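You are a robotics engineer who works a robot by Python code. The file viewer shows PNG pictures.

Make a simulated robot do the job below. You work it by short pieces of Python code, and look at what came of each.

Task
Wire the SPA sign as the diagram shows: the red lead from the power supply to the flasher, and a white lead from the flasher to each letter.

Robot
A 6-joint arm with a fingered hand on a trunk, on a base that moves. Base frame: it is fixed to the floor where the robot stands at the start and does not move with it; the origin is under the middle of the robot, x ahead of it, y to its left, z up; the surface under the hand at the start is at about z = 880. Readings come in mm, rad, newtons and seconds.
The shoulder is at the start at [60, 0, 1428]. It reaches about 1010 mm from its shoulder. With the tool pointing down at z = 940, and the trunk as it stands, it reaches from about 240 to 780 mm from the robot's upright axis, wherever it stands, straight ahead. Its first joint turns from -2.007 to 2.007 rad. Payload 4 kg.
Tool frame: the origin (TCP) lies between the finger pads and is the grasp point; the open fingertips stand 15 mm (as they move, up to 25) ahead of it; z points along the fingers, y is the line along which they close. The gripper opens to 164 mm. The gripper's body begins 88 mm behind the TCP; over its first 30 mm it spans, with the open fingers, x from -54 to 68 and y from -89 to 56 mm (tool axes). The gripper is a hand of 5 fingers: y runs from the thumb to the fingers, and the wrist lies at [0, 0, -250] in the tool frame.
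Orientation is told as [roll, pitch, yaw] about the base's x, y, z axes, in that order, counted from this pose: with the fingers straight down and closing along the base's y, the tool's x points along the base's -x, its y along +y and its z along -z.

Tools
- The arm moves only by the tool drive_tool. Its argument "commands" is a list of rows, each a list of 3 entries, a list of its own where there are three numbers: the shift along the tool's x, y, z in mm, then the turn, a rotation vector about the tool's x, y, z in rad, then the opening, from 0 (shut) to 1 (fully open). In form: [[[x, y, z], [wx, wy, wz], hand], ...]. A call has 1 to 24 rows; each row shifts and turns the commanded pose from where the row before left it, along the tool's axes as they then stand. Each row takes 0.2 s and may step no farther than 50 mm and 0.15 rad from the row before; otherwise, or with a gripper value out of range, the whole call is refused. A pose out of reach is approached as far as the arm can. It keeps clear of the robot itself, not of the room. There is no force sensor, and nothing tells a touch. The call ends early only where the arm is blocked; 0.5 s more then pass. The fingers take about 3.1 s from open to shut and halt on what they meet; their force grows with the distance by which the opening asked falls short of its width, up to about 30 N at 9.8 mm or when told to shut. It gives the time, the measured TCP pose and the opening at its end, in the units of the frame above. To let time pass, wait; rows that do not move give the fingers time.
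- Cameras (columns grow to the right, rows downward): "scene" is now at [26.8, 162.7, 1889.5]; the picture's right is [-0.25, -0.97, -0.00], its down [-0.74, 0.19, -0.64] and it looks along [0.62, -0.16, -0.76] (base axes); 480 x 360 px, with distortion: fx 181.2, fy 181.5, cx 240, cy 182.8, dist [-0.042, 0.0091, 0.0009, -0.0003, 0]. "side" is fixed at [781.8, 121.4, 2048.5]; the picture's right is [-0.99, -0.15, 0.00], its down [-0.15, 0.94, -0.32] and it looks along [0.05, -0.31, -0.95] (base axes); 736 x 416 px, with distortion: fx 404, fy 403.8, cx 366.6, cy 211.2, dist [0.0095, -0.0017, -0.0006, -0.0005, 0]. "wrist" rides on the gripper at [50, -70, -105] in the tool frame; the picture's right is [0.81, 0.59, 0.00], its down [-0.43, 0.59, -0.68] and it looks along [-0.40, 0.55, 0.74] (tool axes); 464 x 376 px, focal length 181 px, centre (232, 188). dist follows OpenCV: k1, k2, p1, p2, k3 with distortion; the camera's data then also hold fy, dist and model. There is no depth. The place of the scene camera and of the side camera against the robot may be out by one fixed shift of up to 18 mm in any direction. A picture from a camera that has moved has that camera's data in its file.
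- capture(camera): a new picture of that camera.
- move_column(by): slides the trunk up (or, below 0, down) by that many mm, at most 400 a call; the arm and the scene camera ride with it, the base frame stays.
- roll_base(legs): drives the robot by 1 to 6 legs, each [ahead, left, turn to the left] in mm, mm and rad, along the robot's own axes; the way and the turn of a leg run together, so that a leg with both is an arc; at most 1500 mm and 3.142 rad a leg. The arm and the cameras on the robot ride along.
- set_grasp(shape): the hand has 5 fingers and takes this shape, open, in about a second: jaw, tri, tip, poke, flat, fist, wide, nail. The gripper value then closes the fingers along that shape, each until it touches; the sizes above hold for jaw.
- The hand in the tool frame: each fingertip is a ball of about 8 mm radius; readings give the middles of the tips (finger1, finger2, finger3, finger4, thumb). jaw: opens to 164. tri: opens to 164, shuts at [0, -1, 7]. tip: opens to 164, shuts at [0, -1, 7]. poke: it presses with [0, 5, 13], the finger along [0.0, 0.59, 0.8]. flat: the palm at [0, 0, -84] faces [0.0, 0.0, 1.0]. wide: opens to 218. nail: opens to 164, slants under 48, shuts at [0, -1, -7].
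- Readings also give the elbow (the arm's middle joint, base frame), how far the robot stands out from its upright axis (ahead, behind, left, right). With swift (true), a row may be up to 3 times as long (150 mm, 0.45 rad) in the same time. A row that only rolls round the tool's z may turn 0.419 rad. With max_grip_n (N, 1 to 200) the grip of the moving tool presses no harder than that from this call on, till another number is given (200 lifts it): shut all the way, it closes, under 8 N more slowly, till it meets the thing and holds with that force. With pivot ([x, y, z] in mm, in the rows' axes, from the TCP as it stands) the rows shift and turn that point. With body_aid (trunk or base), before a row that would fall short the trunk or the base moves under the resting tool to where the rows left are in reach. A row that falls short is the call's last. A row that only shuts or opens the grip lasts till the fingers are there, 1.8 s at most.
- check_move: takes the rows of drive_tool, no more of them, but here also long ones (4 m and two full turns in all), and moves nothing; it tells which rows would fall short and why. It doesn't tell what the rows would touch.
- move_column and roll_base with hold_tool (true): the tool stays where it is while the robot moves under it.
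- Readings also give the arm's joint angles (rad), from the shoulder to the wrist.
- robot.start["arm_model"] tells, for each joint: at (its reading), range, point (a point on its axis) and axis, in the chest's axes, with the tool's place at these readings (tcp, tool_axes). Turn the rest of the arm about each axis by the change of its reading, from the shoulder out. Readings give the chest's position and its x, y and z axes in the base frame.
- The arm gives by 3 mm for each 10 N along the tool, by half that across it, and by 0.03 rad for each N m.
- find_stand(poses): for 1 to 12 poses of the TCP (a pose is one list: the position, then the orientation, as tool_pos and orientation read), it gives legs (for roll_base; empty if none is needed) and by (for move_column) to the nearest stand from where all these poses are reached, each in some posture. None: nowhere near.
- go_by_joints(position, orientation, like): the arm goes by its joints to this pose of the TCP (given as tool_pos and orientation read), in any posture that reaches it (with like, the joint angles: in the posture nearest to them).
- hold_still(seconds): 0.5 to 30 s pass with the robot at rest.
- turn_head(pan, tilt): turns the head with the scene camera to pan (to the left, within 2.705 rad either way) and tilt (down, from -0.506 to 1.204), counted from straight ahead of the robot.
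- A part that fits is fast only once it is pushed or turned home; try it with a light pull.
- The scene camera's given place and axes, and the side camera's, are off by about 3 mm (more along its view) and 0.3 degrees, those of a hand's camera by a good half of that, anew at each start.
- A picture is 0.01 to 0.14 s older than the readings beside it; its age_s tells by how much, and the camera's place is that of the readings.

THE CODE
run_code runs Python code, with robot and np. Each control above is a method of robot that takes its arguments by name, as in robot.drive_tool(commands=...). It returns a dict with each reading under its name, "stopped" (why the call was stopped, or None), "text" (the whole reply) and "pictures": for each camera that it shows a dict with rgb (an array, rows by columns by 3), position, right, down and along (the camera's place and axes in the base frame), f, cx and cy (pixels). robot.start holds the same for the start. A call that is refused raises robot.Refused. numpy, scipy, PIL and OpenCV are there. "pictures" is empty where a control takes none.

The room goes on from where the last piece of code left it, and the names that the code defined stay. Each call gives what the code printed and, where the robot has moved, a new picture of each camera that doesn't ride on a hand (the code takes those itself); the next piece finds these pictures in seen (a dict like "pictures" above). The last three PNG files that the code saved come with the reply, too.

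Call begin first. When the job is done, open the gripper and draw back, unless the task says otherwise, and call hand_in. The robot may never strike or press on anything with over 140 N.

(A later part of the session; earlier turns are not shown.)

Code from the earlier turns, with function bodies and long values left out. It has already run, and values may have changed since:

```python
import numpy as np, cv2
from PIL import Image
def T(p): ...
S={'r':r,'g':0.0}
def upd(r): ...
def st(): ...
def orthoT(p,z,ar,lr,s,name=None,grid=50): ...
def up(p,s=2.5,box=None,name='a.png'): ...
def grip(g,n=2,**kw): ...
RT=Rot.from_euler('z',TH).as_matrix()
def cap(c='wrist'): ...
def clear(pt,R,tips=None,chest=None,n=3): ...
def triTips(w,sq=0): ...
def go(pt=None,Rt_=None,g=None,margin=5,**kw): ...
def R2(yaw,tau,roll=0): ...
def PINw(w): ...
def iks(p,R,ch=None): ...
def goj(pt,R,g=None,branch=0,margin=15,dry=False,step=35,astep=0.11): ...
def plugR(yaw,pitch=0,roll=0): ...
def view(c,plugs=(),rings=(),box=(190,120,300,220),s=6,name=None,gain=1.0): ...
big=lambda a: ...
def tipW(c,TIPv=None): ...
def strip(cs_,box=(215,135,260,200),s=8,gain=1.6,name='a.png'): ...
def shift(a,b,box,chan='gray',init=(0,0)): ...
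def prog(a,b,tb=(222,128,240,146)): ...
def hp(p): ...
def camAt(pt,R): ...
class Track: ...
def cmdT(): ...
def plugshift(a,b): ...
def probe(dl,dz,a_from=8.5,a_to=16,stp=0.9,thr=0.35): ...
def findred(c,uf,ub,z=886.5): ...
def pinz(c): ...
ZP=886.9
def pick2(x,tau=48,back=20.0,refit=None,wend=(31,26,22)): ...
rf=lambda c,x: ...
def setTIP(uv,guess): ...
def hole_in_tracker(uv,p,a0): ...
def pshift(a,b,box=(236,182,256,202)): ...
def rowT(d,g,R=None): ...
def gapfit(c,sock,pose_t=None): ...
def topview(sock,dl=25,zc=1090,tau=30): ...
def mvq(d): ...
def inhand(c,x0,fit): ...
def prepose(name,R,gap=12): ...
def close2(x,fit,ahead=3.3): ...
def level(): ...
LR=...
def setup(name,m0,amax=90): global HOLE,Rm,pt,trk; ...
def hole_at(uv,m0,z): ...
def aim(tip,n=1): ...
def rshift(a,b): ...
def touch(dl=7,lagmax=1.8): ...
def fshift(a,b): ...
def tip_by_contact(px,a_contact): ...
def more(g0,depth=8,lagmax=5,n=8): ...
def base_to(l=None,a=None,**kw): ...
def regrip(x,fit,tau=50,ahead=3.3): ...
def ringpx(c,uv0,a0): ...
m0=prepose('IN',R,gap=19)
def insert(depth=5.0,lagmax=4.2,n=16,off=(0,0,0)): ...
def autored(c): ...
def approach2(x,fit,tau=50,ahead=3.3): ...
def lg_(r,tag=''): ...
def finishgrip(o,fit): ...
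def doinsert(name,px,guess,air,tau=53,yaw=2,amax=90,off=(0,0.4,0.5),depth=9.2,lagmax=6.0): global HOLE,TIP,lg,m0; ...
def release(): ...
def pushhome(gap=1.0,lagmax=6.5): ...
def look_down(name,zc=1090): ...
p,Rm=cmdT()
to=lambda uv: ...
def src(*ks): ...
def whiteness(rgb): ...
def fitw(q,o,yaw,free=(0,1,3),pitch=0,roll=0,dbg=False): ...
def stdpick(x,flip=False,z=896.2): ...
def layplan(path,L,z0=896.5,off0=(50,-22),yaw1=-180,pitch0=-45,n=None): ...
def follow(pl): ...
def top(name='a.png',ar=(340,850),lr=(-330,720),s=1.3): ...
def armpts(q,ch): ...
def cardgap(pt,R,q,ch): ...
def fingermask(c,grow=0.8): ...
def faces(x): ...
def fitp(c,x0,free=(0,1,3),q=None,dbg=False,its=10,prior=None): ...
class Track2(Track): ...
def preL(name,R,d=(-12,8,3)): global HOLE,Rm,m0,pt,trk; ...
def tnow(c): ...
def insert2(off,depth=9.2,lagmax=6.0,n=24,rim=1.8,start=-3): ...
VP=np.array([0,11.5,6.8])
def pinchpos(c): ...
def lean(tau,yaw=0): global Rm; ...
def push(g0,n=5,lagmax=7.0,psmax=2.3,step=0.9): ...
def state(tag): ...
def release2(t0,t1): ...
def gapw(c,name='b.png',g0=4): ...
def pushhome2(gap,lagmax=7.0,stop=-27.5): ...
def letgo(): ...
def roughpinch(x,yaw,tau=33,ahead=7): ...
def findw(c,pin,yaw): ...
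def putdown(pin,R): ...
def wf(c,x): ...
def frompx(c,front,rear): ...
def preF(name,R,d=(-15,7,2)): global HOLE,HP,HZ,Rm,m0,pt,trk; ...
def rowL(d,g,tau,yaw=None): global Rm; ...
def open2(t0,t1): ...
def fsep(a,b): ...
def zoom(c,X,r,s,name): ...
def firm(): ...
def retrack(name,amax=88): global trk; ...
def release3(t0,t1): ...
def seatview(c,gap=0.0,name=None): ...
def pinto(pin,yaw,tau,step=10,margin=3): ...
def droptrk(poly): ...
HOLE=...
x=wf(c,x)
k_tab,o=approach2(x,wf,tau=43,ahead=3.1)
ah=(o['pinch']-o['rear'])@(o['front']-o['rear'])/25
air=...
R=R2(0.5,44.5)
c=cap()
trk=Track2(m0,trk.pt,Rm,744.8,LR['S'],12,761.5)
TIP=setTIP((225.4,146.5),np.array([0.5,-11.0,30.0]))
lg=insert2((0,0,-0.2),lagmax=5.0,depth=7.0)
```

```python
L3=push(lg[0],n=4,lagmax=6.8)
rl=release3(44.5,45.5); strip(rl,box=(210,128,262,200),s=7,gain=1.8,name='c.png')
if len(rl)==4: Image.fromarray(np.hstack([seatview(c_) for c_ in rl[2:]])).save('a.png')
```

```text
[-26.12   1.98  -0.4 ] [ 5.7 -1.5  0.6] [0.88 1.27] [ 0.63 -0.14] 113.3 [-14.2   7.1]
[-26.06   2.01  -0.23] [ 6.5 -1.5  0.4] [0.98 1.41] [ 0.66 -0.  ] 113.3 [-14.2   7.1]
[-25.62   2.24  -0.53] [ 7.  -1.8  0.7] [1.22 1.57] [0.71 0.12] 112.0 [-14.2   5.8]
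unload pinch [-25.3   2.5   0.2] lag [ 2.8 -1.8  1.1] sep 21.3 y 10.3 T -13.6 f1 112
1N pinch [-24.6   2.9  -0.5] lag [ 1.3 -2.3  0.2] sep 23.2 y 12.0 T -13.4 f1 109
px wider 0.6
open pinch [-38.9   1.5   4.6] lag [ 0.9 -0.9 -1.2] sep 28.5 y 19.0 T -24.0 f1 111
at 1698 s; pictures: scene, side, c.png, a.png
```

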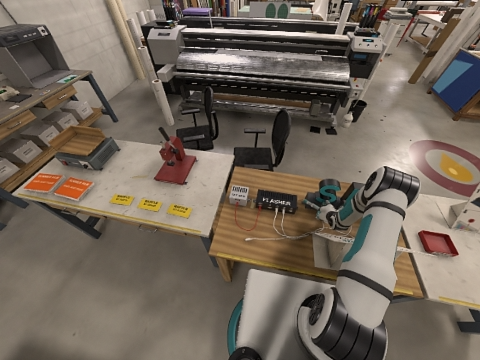

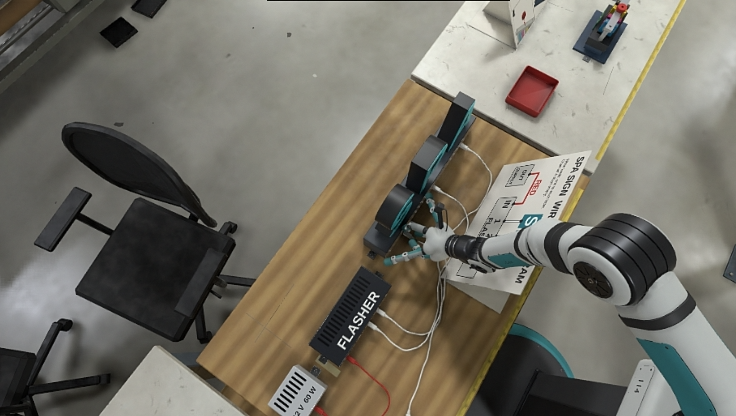

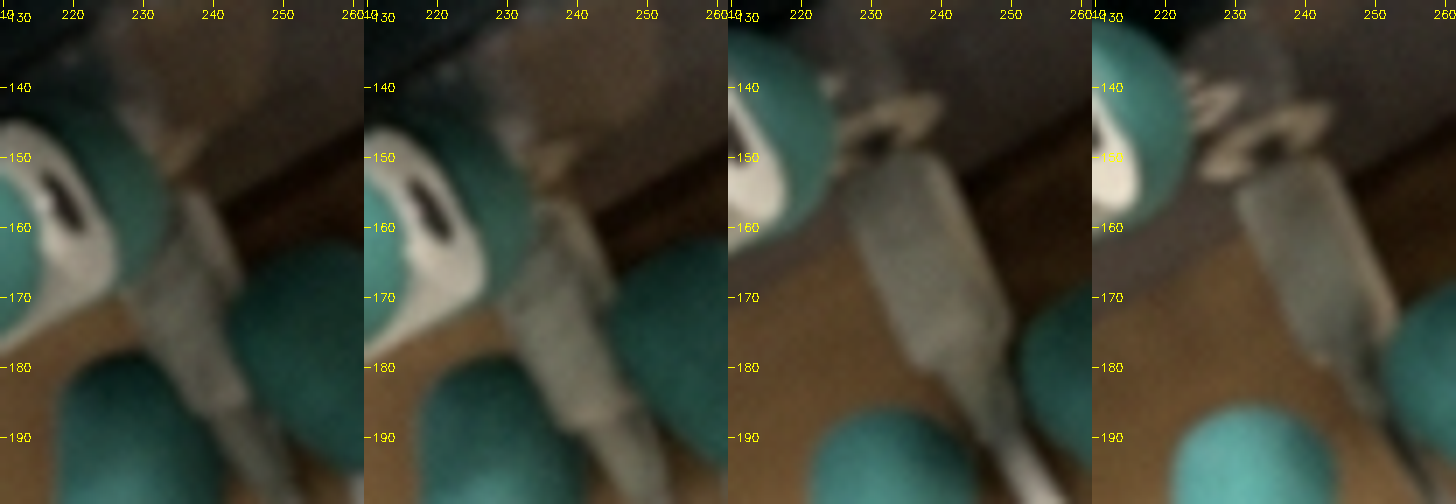

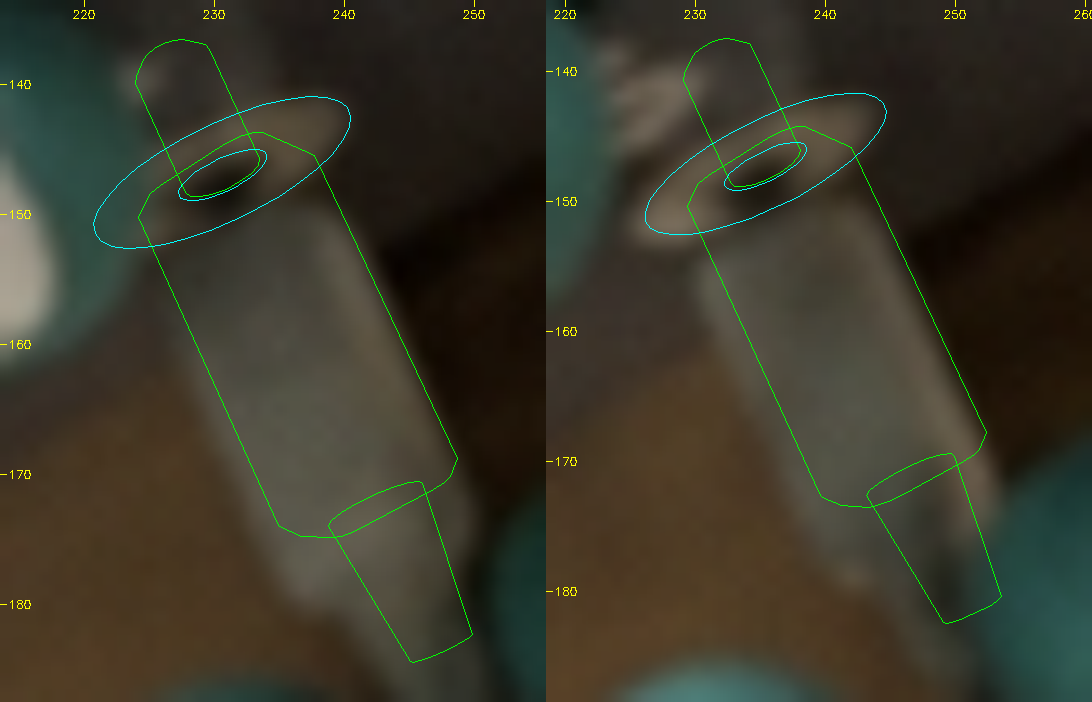

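```python
HOLE=HOLE+[0,0.9,0]; ph=pushhome2(4.5,lagmax=8.0); print([(tipW(c_,np.array([0,12.8,6.4]))-HOLE).round(1).tolist() for c_ in ph[-5:]]); lv=letgo()
strip([ph[0],ph[-1]]+lv,box=(210,128,262,200),s=7,gain=1.8,name='c.png'); Image.fromarray(np.hstack([seatview(c_) for c_ in lv])).save('a.png')
```

```text
card [15.1 20.6 25.4]
pinch [-38.4   0.4  -0.2] [[112.6, -36.1, -10.1], [10.4, 14.0, 6.5], [-10.1, 14.3, 6.9], [-105.6, -34.5, -4.3], [-0.1, -16.3, 7.5]]
[-36.8   0.2   0.8] lag 1.3 [ 9.6 -9.6] [12.6 12.9] 112.6 [-16.3   7.5]
[-35.8   0.1   1.3] lag 1.9 [ 9.6 -9.6] [12.6 12.9] 112.6 [-16.3   7.5]
[-35.    0.4   0.8] lag 2.6 [10.6 -9.8] [13.7 14.2] 112.6 [-16.3   7.5]
[-34.4   0.5   1. ] lag 3.5 [ 9.7 -9.8] [15.1 14.2] 112.6 [-16.3   7.5]
[-34.    0.8   1.7] lag 4.6 [ 8.9 -9.8] [14.8 14.2] 112.6 [-16.3   7.5]
[-31.2   0.9   0.7] lag 3.3 [  9.3 -10.1] [11.4 12. ] 112.6 [-16.3   7.5]
[-30.4   0.6   0.5] lag 4.0 [10.3 -9. ] [13.4 11.3] 112.6 [-16.3   7.5]
[-29.7   0.5   0.8] lag 4.8 [10.3 -9.3] [13.4 13.3] 112.6 [-16.3   7.5]
[-29.6  -0.    1.5] lag 6.2 [ 9.3 -9.2] [13.8 13.9] 112.6 [-16.3   7.5]
[-29.8  -0.1   1.4] lag 7.8 [10.2 -9.9] [12.7 12.9] 112.6 [-16.3   7.5]
[-29.5  -0.6   1.4] lag 9.1 [10.2 -9.9] [12.7 12.6] 112.6 [-16.3   7.5]
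[[-30.8, -0.6, 0.1], [-29.8, -0.2, 0.4], [-29.8, 0.1, 0.4], [-31.0, -0.4, 0.0], [-29.3, -0.8, 0.2]]
1N pinch [-30.    0.2   0.1] lag [ 2.2 -0.5 -0.9] sep 21.5 y 14.5 T -15.3 f1 108
open pinch [-35.    0.2   1.7] lag [ 0.9 -0.4 -0.9] sep 25.1 y 18.1 T -21.4 f1 112
at 1721 s; pictures: scene, side, c.png, a.png
```

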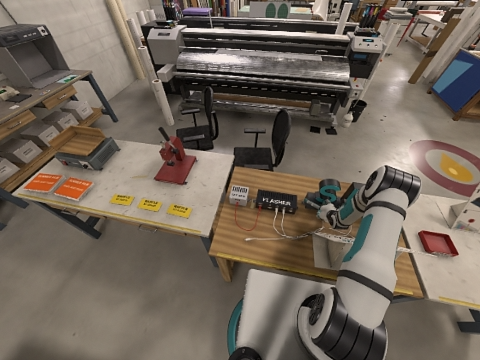

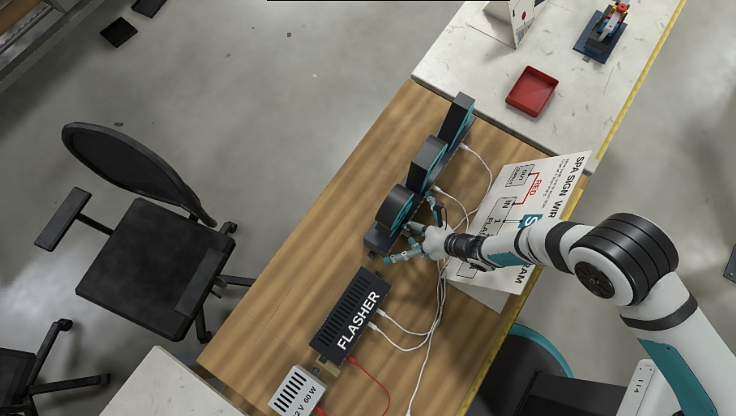

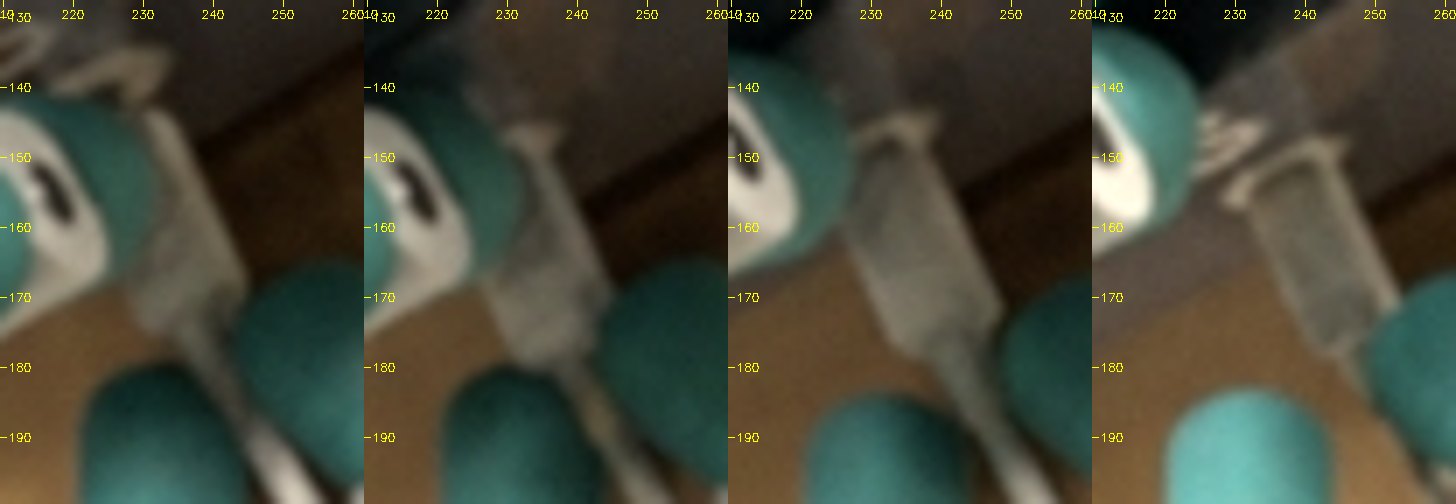

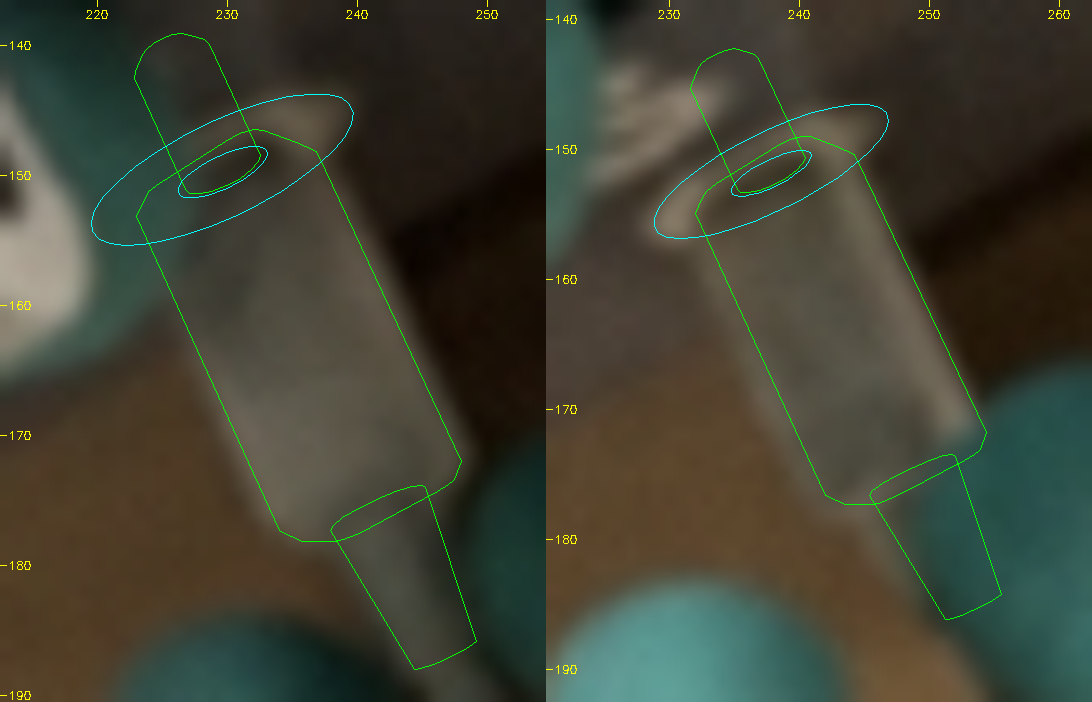

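```python
R=R2(0,44); p,_=cmdT(); go([p[0]-2,p[1],985],R,step=10,margin=None); go([695,p[1],1060],R,step=20); go([660,p[1],1200],R,38/164)
base_to(l=450,a=50); sc=cap('scene'); orthoT(sc,ZP,(380,620),(400,660),4,'b.png',20)
xg=np.array([468,545,ZP,105,0,0]); R=R2(105,50); pin=xg[:3]-plugR(105)[:,0]*21.7; pin[2]=889.5
print(iks(pin-R@PINw(32),R)[0],clear(pin-R@PINw(32),R,triTips(32)))
goj(pin+[0,0,170]-R@PINw(38),R,38/164); go(pin+[0,0,35]-R@PINw(38),R,step=20); grip(38/164,2); c=cap(); up(c,5,(160,100,340,260),'a.png')
```

```text
chest(table) [  52.6  448.7 1425.5] heading -0.1
t 1727.0 TCP(table) [ 658.5  284.1 1199.8] rpy(table,deg) [-43.9   0.2  90.1] w 37.2 q [0.417, 0.461, 0.0, 2.217, 2.288, 0.384, 0.503]
(0.5, array([0.244, 1.338, 0.   , 1.727, 1.011, 0.913, 0.084])) [(0.4, 'table', 'f2tip'), (104.2, 'supply', 'f1tip'), (112.8, 'flasher', 'f1tip')]
joint path 17 rows; least gap (110.1, 'letters', 'f1tip') q [0.24 0.86 0.   2.06 0.93 1.   0.23]
at 1733 s; pictures: scene, side, b.png, a.png
```

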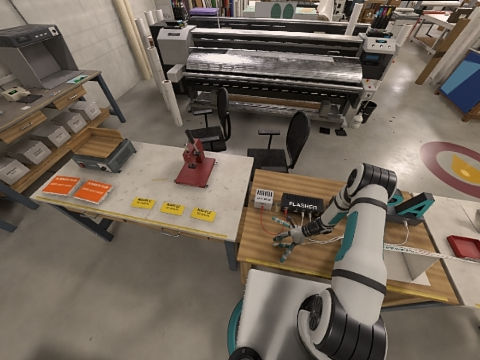

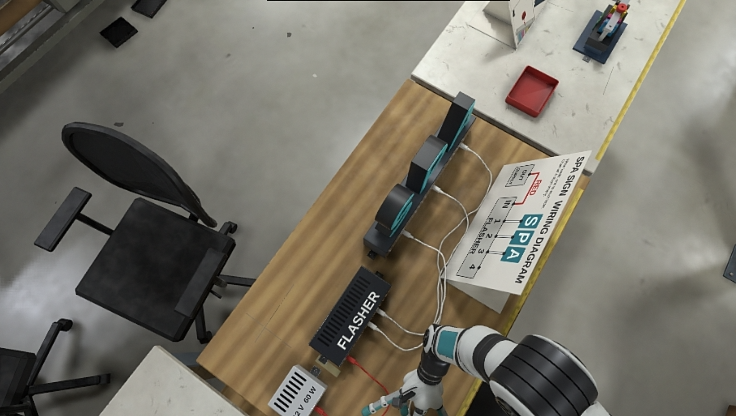

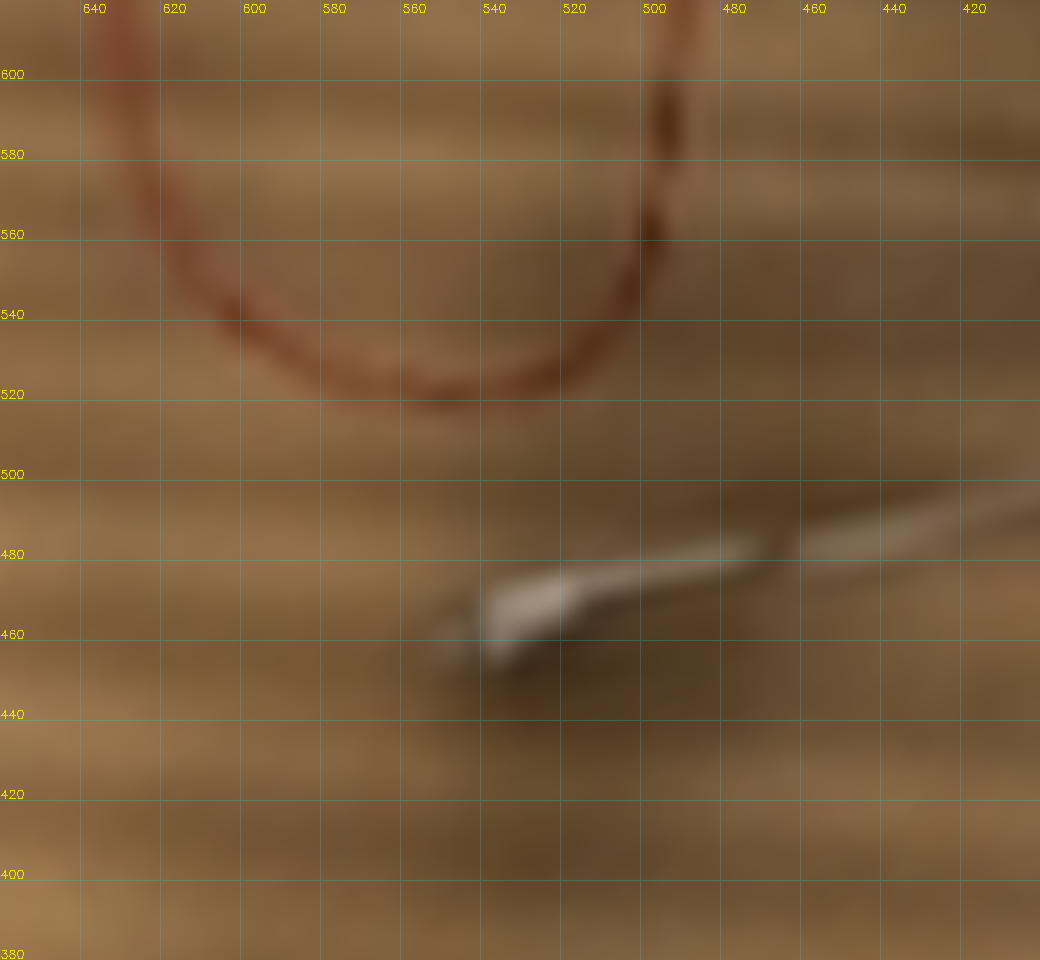

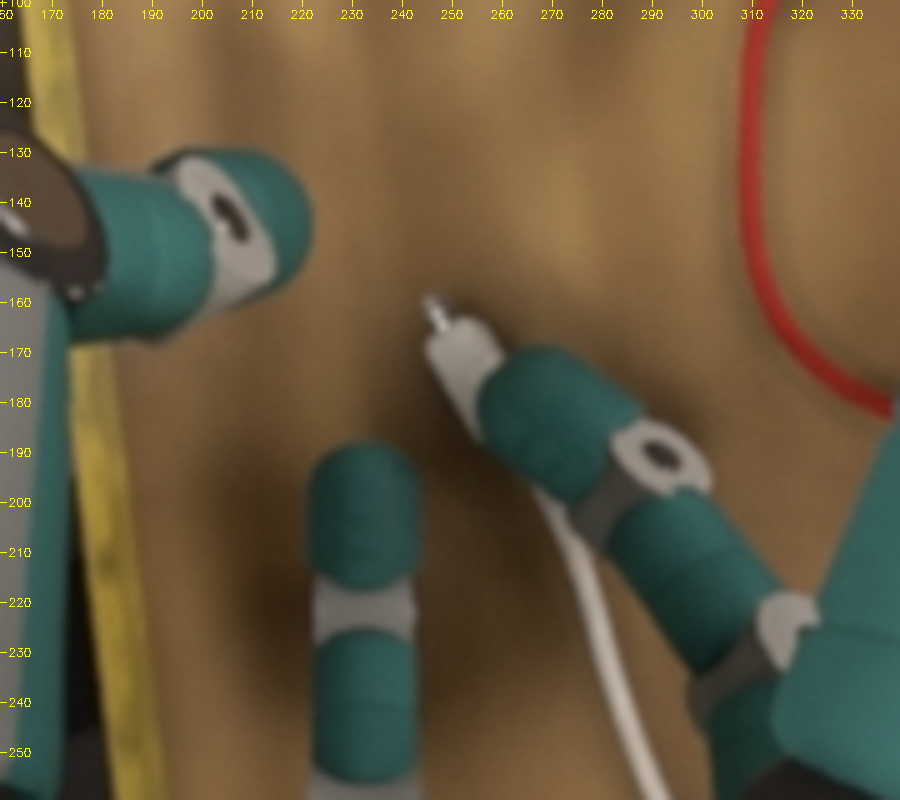

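```python
x=frompx(c,(249.8,166),(260,186))
k_tab,o=approach2(x,wf,tau=50,ahead=3.1); print(np.round(o['x'],1),k_tab['tips'].tolist())
view(k_tab,[(o['x'][:3],plugR(*o['x'][3:]))],box=(205,135,275,205),s=10,gain=1.2,name='a.png')
try: firm(); latched=False
except AssertionError: latched=True
k0=cap(); pin=T(S['cp'])+(RT.T@S['cR'])@VP; print(latched,pin.round(1))
pinto([pin[0]+3,pin[1]-8,912],o['x'][3]-3,50); pinto([470,485,912],70,50); base_to(l=630,a=0,hold_tool=True)
pinto([485,462,910],35,50); pinto([550,450,905],14,50); pinto([612,446,900],5,50); k1=cap()
strip([k0,k1],box=(190,120,310,250),s=5,gain=1.2,name='c.png'); print(k1['tips'].tolist(),rshift(k0,k1))
```

```text
plug [464.9 550.7 886.9 110.1   0.    0. ]
corr [0.6 0.4 0. ]
tip [-0.7 -3.8 34.9] rear [-0.5 18.7  8. ] pinch ahead of rear 1.0 tip px [229.2 150.6]
[464.2 551.1 886.9 109.5   0.    0. ] [[112.7, -35.1, -11.1], [13.1, 15.2, 6.4], [-12.7, 16.0, 7.0], [-111.1, -35.3, -9.2], [-0.1, -19.4, 7.1]]
  16 t 1750.0 w 16.8 sep 22.2 pinch y 12.9 z 7.0 T -16.6 f1 113
  13 t 1752.8 w 13.2 sep 24.9 pinch y 14.2 z 8.1 T -14.9 f1 113
  end t 1754.8 w 12.8 sep 22.1 pinch y 12.3 z 6.8 T -14.9 f1 113
False [471.5 532.4 897. ]
chest(table) [   1.1  629.3 1424.8] heading -0.1
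t 1761.8 TCP(table) [469.8 485.5 926.3] rpy(table,deg) [-49.7   0.  160.1] w 12.7 q [0.75, 1.318, 0.0, 1.618, 1.026, 0.962, 0.229]
[[113.1, -36.4, -10.8], [12.0, 9.6, 6.1], [-10.3, 10.1, 6.4], [-113.4, -36.3, -11.3], [-0.1, -14.9, 7.7]] [-0.95 -0.88]
at 1768 s; pictures: scene, side, a.png, c.png
```

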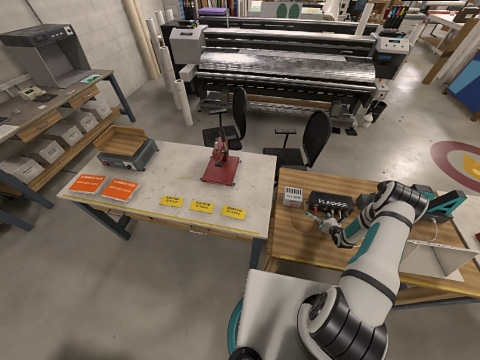

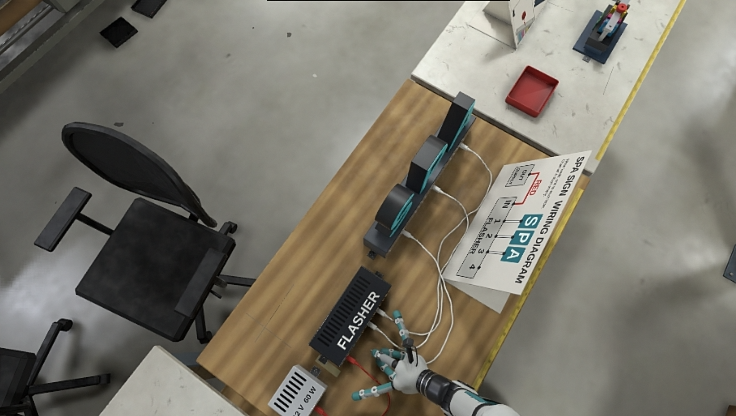

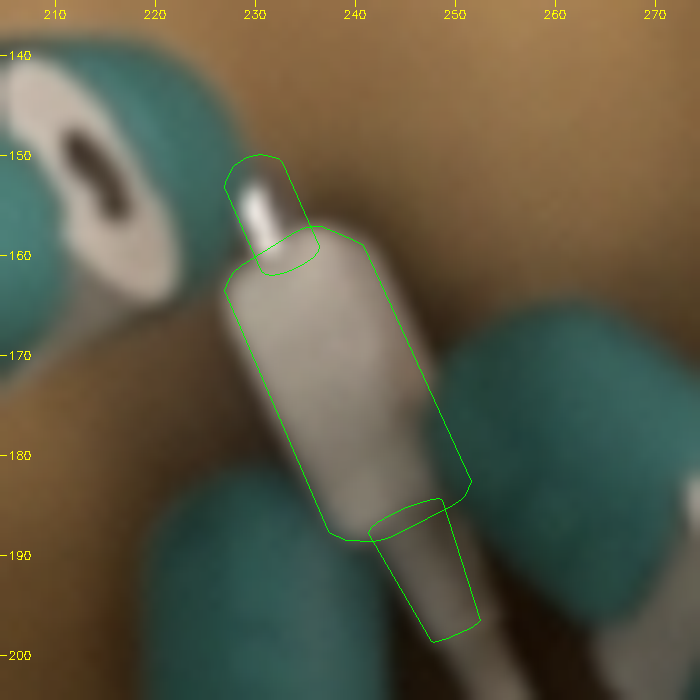

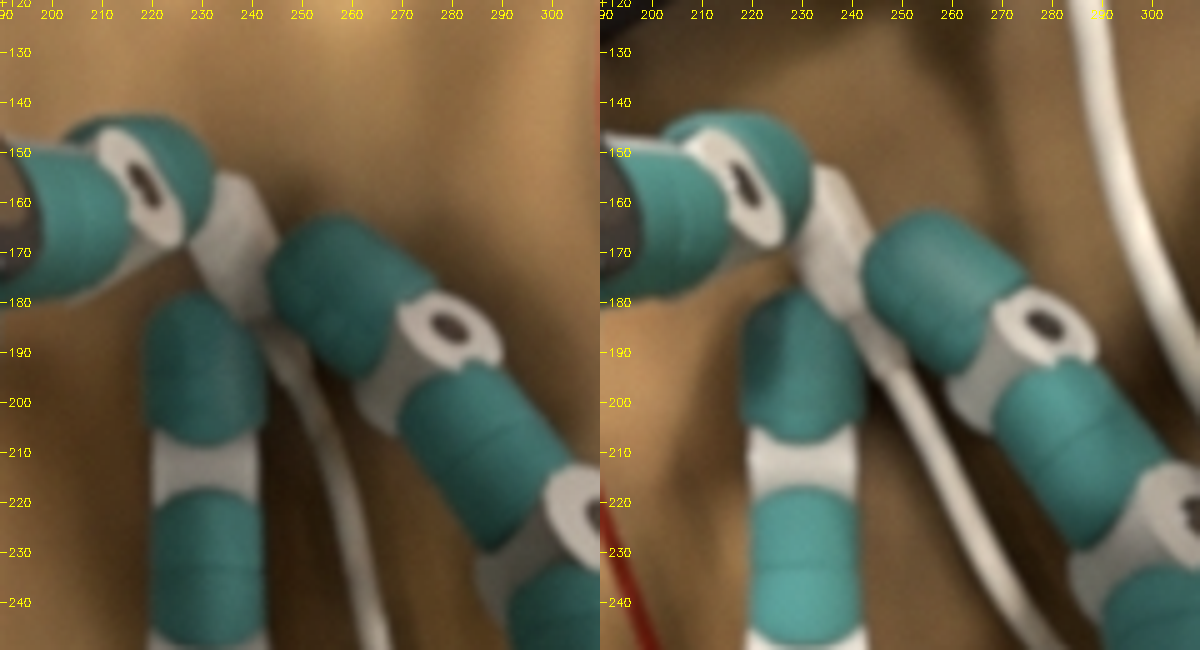

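```python
ls=level(); pin=T(S['cp'])+(RT.T@S['cR'])@VP; x0=np.r_[pin+plugR(5)[:,0]*23,5,0,0]; oo=inhand(ls[3],x0,wf)
view(ls[3],[(oo['x'][:3],plugR(*oo['x'][3:]))],box=(220,140,260,202),s=13,gain=1.2,name='a.png');
```

```text
[611.3 446.4 896.7] [113.1, -36.4, -10.8]
[612.4 446.6 893.3] [113.1, -36.4, -10.8]
[611.7 447.3 892.1] [113.1, -36.4, -10.8]
[611.8 448.7 890.6] [113.1, -36.4, -10.8]
tip [ 5.4 -7.6 33.5] rear [ 1.5 14.8  6.9] pinch ahead of rear 2.9 tip px [232.3 144.5]
at 1770 s; pictures: scene, side, a.png
```

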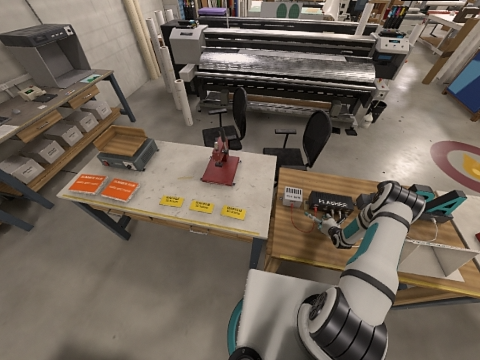

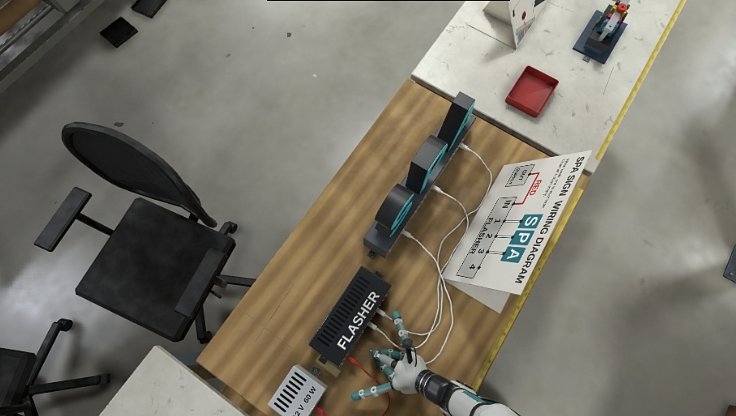

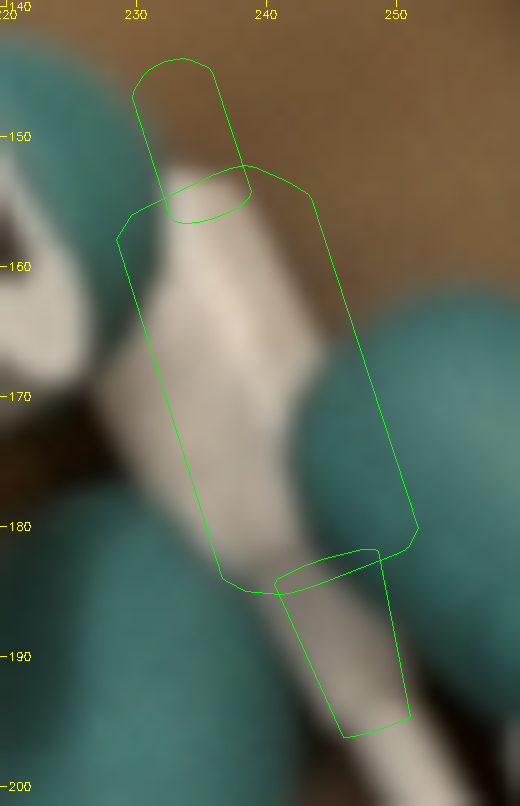

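```python
putdown([612,446],R2(5,50)); k1=cap(); up(k1,6,(190,120,310,250),'a.png')
```

```text
relaxed sep 24.5
open sep 31.7
at 1779 s; pictures: scene, side, a.png
```

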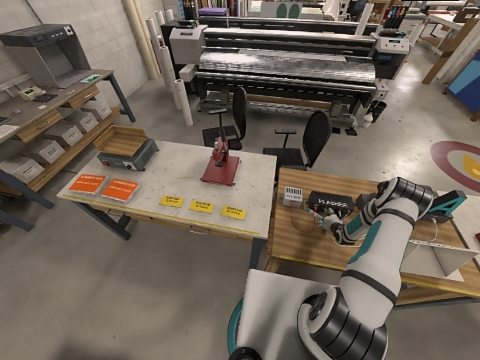

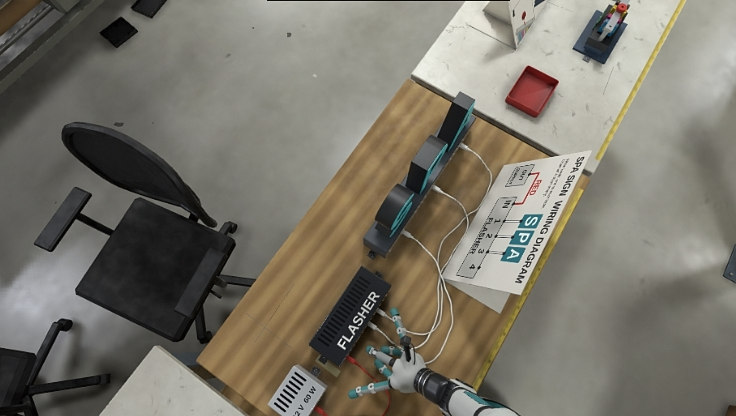

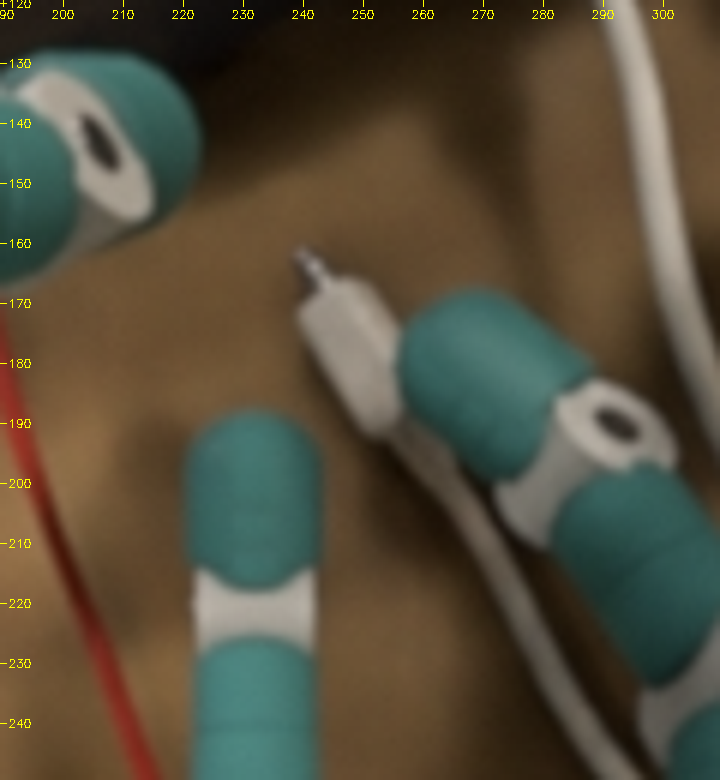

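```python
x=frompx(k1,(244.3,168.5),(255,189)); R=R2(6,50); pin=x[:3]-plugR(x[3])[:,0]*21.6; pin[2]=889.5
go(pin+[0,0,14]-R@PINw(38),R,38/164,step=10); go(pin+[0,0,1]-R@PINw(38),R,margin=None,chk=False,step=8)
k_tab,o=close2(x,wf,3.4); print(np.round(o['x'],1),k_tab['tips'].tolist())
view(k_tab,[(o['x'][:3],plugR(*o['x'][3:]))],box=(205,135,275,205),s=10,gain=1.2,name='a.png');
ah=(o['pinch']-o['rear'])@(o['front']-o['rear'])/25
if 2.4<ah<4.4:
    ls,oo,air=finishgrip(o,wf); print(air['tips'].tolist(), rshift(ls[3],air),shift(ls[3],air,(233,151,244,166)))
```

```text
plug [636.4 453.2 886.9  12.    0.    0. ]
corr [-0.3 -0.3  0. ]
tip [-2.3 -1.8 32.5] rear [ 0.5 20.5  5.7] pinch ahead of rear 4.3 tip px [229.1 154.5]
[637.8 453.4 886.9  10.7   0.    0. ] [[112.6, -36.9, -10.6], [13.4, 15.0, 7.3], [-13.1, 16.4, 7.3], [-113.0, -36.5, -10.5], [-0.3, -19.2, 6.9]]
  16 t 1797.0 w 16.0 sep 21.8 pinch y 13.4 z 7.1 T -16.1 f1 113
  13 t 1799.8 w 12.6 sep 23.8 pinch y 13.1 z 8.1 T -14.4 f1 110
  end t 1801.9 w 13.2 sep 21.6 pinch y 11.9 z 7.3 T -14.4 f1 112
[618.7 448.9 895.4] [112.4, -36.2, -10.2]
[618.9 449.7 892.8] [112.4, -36.2, -10.2]
[619.4 449.9 891. ] [112.4, -36.2, -10.2]
[619.3 450.1 889.3] [112.4, -36.2, -10.2]
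tip [-0.4 -5.6 32.9] rear [ 0.3 16.7  6. ] pinch ahead of rear 4.1 tip px [228.3 150. ]
[[112.4, -36.2, -10.2], [10.8, 11.7, 7.4], [-10.8, 12.1, 7.2], [-112.8, -36.8, -11.2], [-0.3, -14.4, 7.5]] [-0.02  0.18] [0.09 0.13]
at 1806 s; pictures: scene, side, a.png, b.png
```

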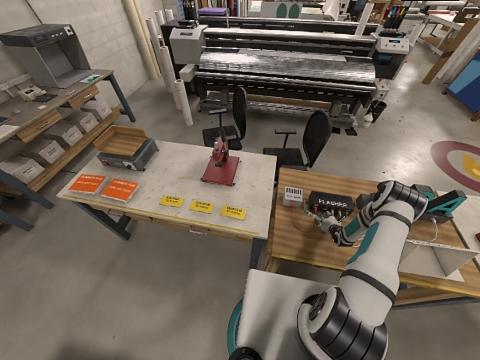

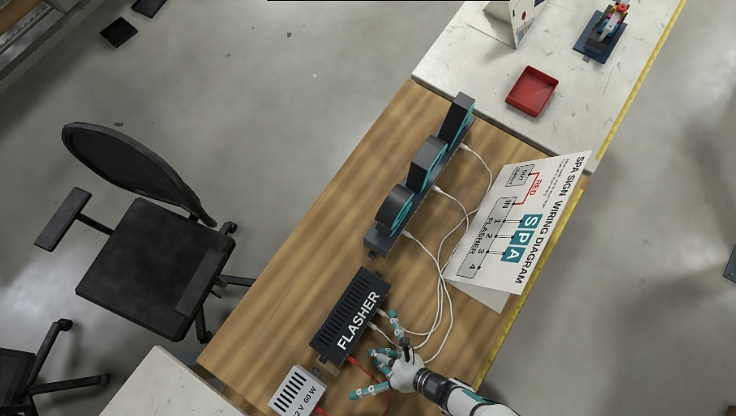

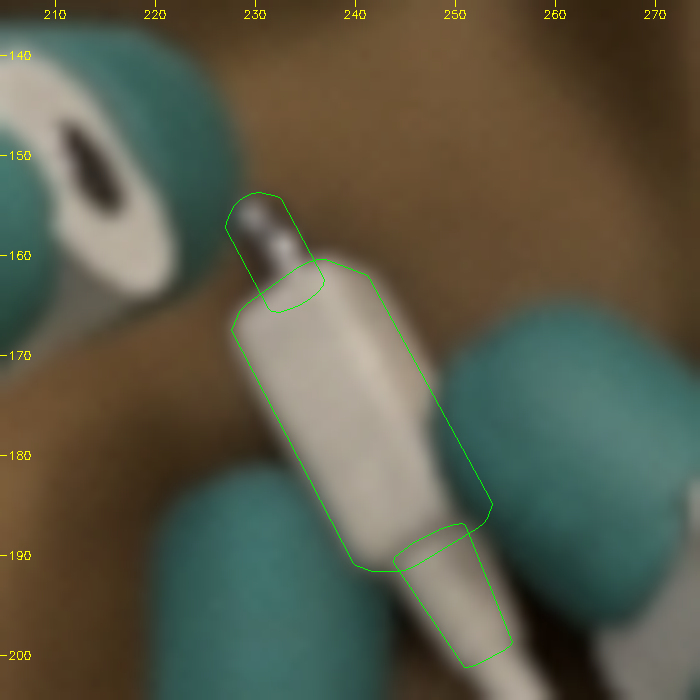

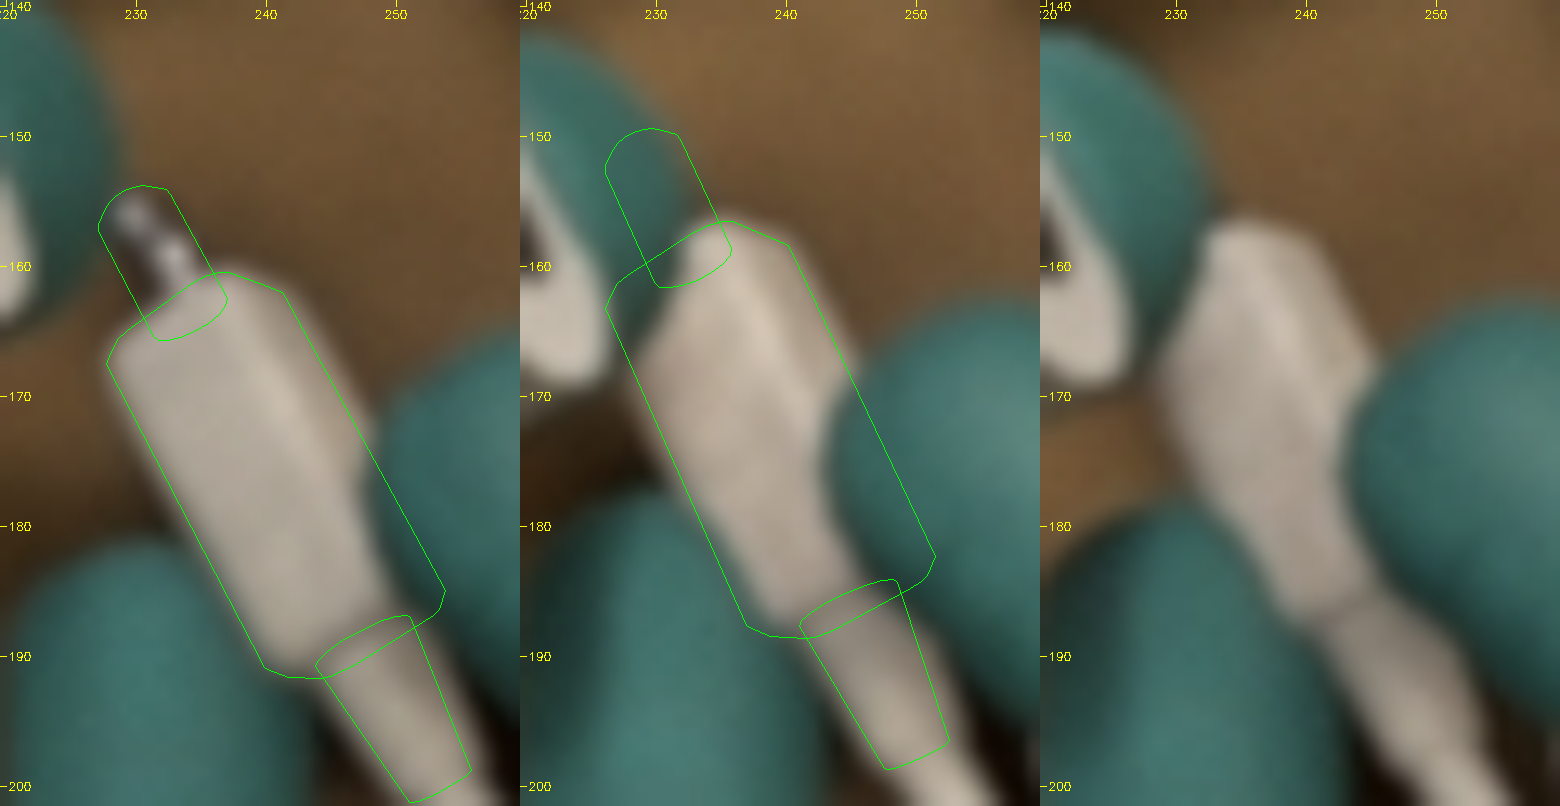

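```python
TIP=setTIP((228.4,150.0),np.array([-0.2,-5.6,32.9])); print(TIP); R=R2(0,51.5)
go(np.array([648,449,919])-R2(2,51)@TIP,R2(2,51),step=8); preF('1',R)
```

```text
[-0.24693507 -5.57916092 32.87297727]
[(-0.0, 'flasher', 'Ttip'), (27.6, 'supply', 'f4tip'), (30.1, 'table', 'f3')] (0.21, array([0.447, 1.283, 0.   , 1.759, 2.654, 0.811, 0.06 ]))
ring px [230.7 132.4] [9.7 3.3] HOLE at z [686.1 437.6 916.6] on plane [686.4 437.7 916. ] n 13866 plug shift [-0.75 -0.44] [ 0.17 -1.29] [[112.4, -36.2, -10.2], [11.2, 11.6, 7.3], [-11.4, 11.2, 7.0], [-112.8, -36.8, -11.2], [-0.3, -14.4, 7.5]]
at 1810 s; pictures: scene, side, a.png, b.png
```

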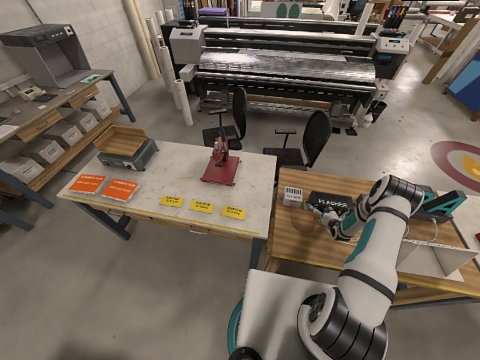

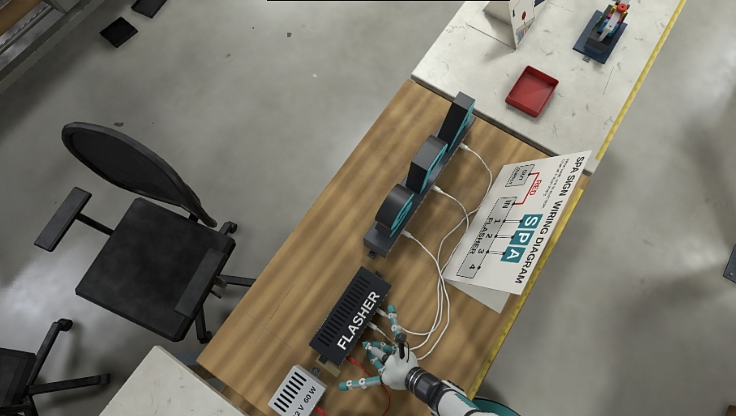

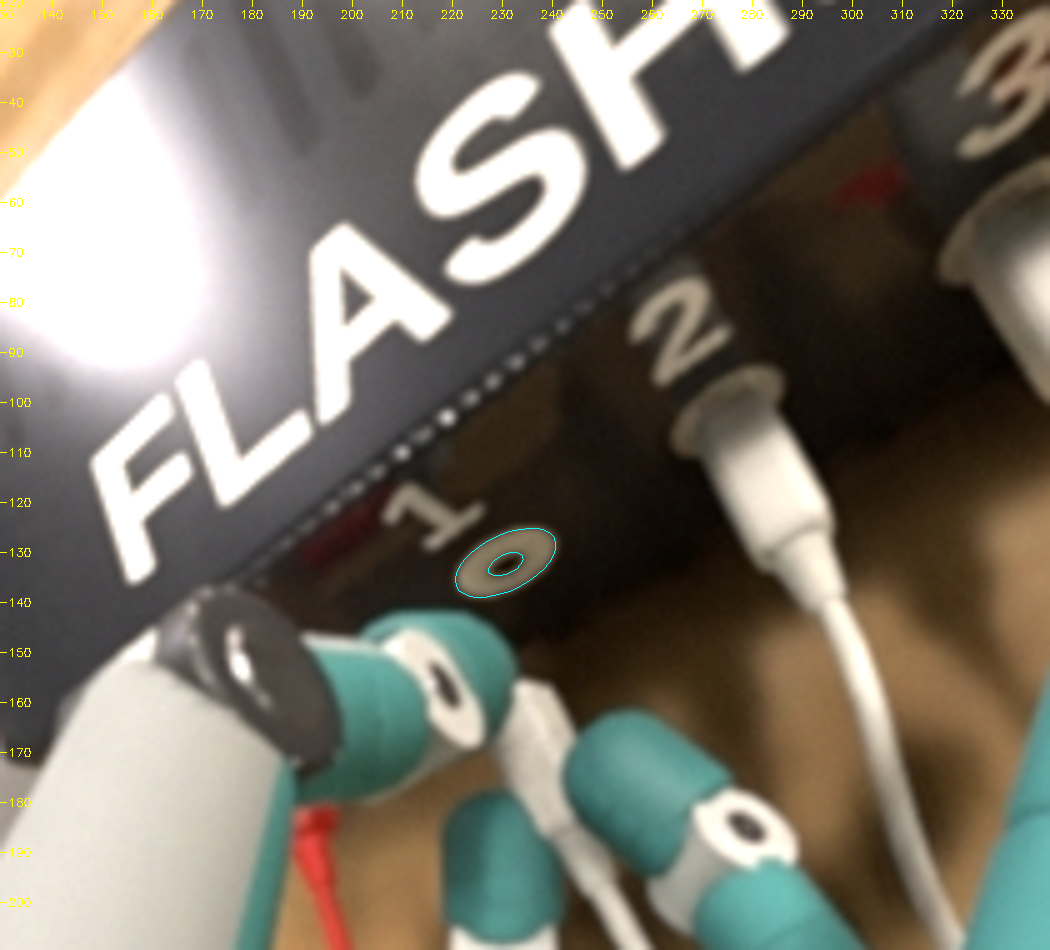

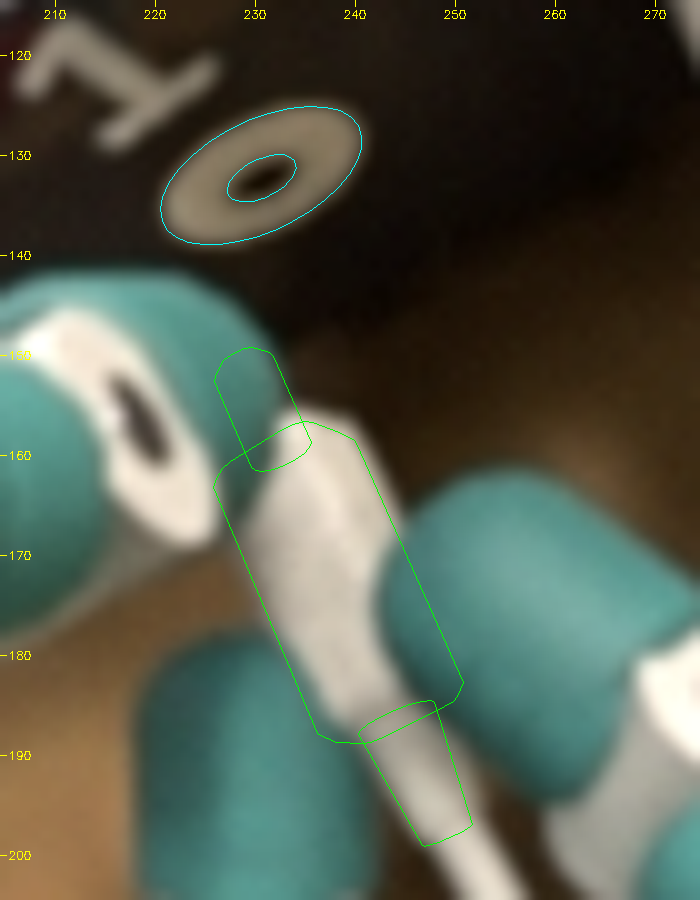

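```python
droptrk([(262,106),(288,92),(340,200),(290,200)]); droptrk([(318,72),(345,52),(345,120)])
TIP=setTIP((228.1,149.2),np.array([-0.2,-6.4,32.8])); print(TIP)
lg=insert2((0,0.1,-0.3))
strip([lg[0],lg[len(lg)//2]]+lg[-2:],box=(210,128,258,195),s=8,gain=1.4)
```

```text
13220
12779
[ 0.01743246 -6.36534408 32.86349136]
start [-2.57 -0.95  0.63]
[-1.75 -0.14 -0.27] lag 0.1 [-0.06 -0.48] 112.4 [-13.1   6.9]
[-0.76  0.34 -0.37] lag 0.1 [ 0.04 -0.36] 112.4 [-13.1   6.9]
[ 0.42  0.19 -0.21] lag -0.1 [ 0.01 -0.36] 112.4 [-13.1   6.9]
[ 0.71  0.21 -0.56] lag 0.6 [ 0.03 -0.4 ] 112.4 [-13.1   6.9]
[ 1.68  0.09 -0.59] lag 0.6 [ 0.1  -0.53] 112.4 [-13.1   6.9]
[ 1.97 -0.03 -0.87] lag 1.3 [ 0.21 -0.38] 112.4 [-13.1   6.9]
[ 2.86 -0.08 -0.98] lag 1.4 [ 0.11 -0.27] 112.4 [-13.1   6.9]
[ 3.41 -0.19 -1.18] lag 1.9 [ 0.16 -0.13] 112.4 [-13.1   6.9]
[ 3.63 -0.18 -1.35] lag 2.7 [ 0.14 -0.11] 112.4 [-13.1   6.9]
[ 4.52  0.04 -1.16] lag 2.8 [ 0.33 -0.06] 112.4 [-13.1   6.9]
[ 5.14  0.49 -1.6 ] lag 3.2 [0.64 0.17] 112.4 [-13.1   6.9]
[ 5.77  0.26 -1.64] lag 3.5 [0.65 0.3 ] 112.4 [-13.1   6.9]
[ 6.32  0.21 -2.16] lag 4.0 [0.6 0.3] 112.4 [-13.1   6.9]
[ 6.91  0.29 -2.15] lag 4.4 [0.88 0.44] 112.4 [-13.1   6.9]
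[ 8.75  0.43 -1.42] lag 3.5 [0.88 0.35] 112.4 [-14.6   6.1]
[ 9.07  0.44 -1.3 ] lag 4.2 [0.93 0.34] 112.4 [-14.6   6.1]
[ 9.48  0.07 -1.29] lag 4.8 [0.61 0.11] 112.4 [-12.5   6.1]
at 1820 s; pictures: scene, side, a.png
```

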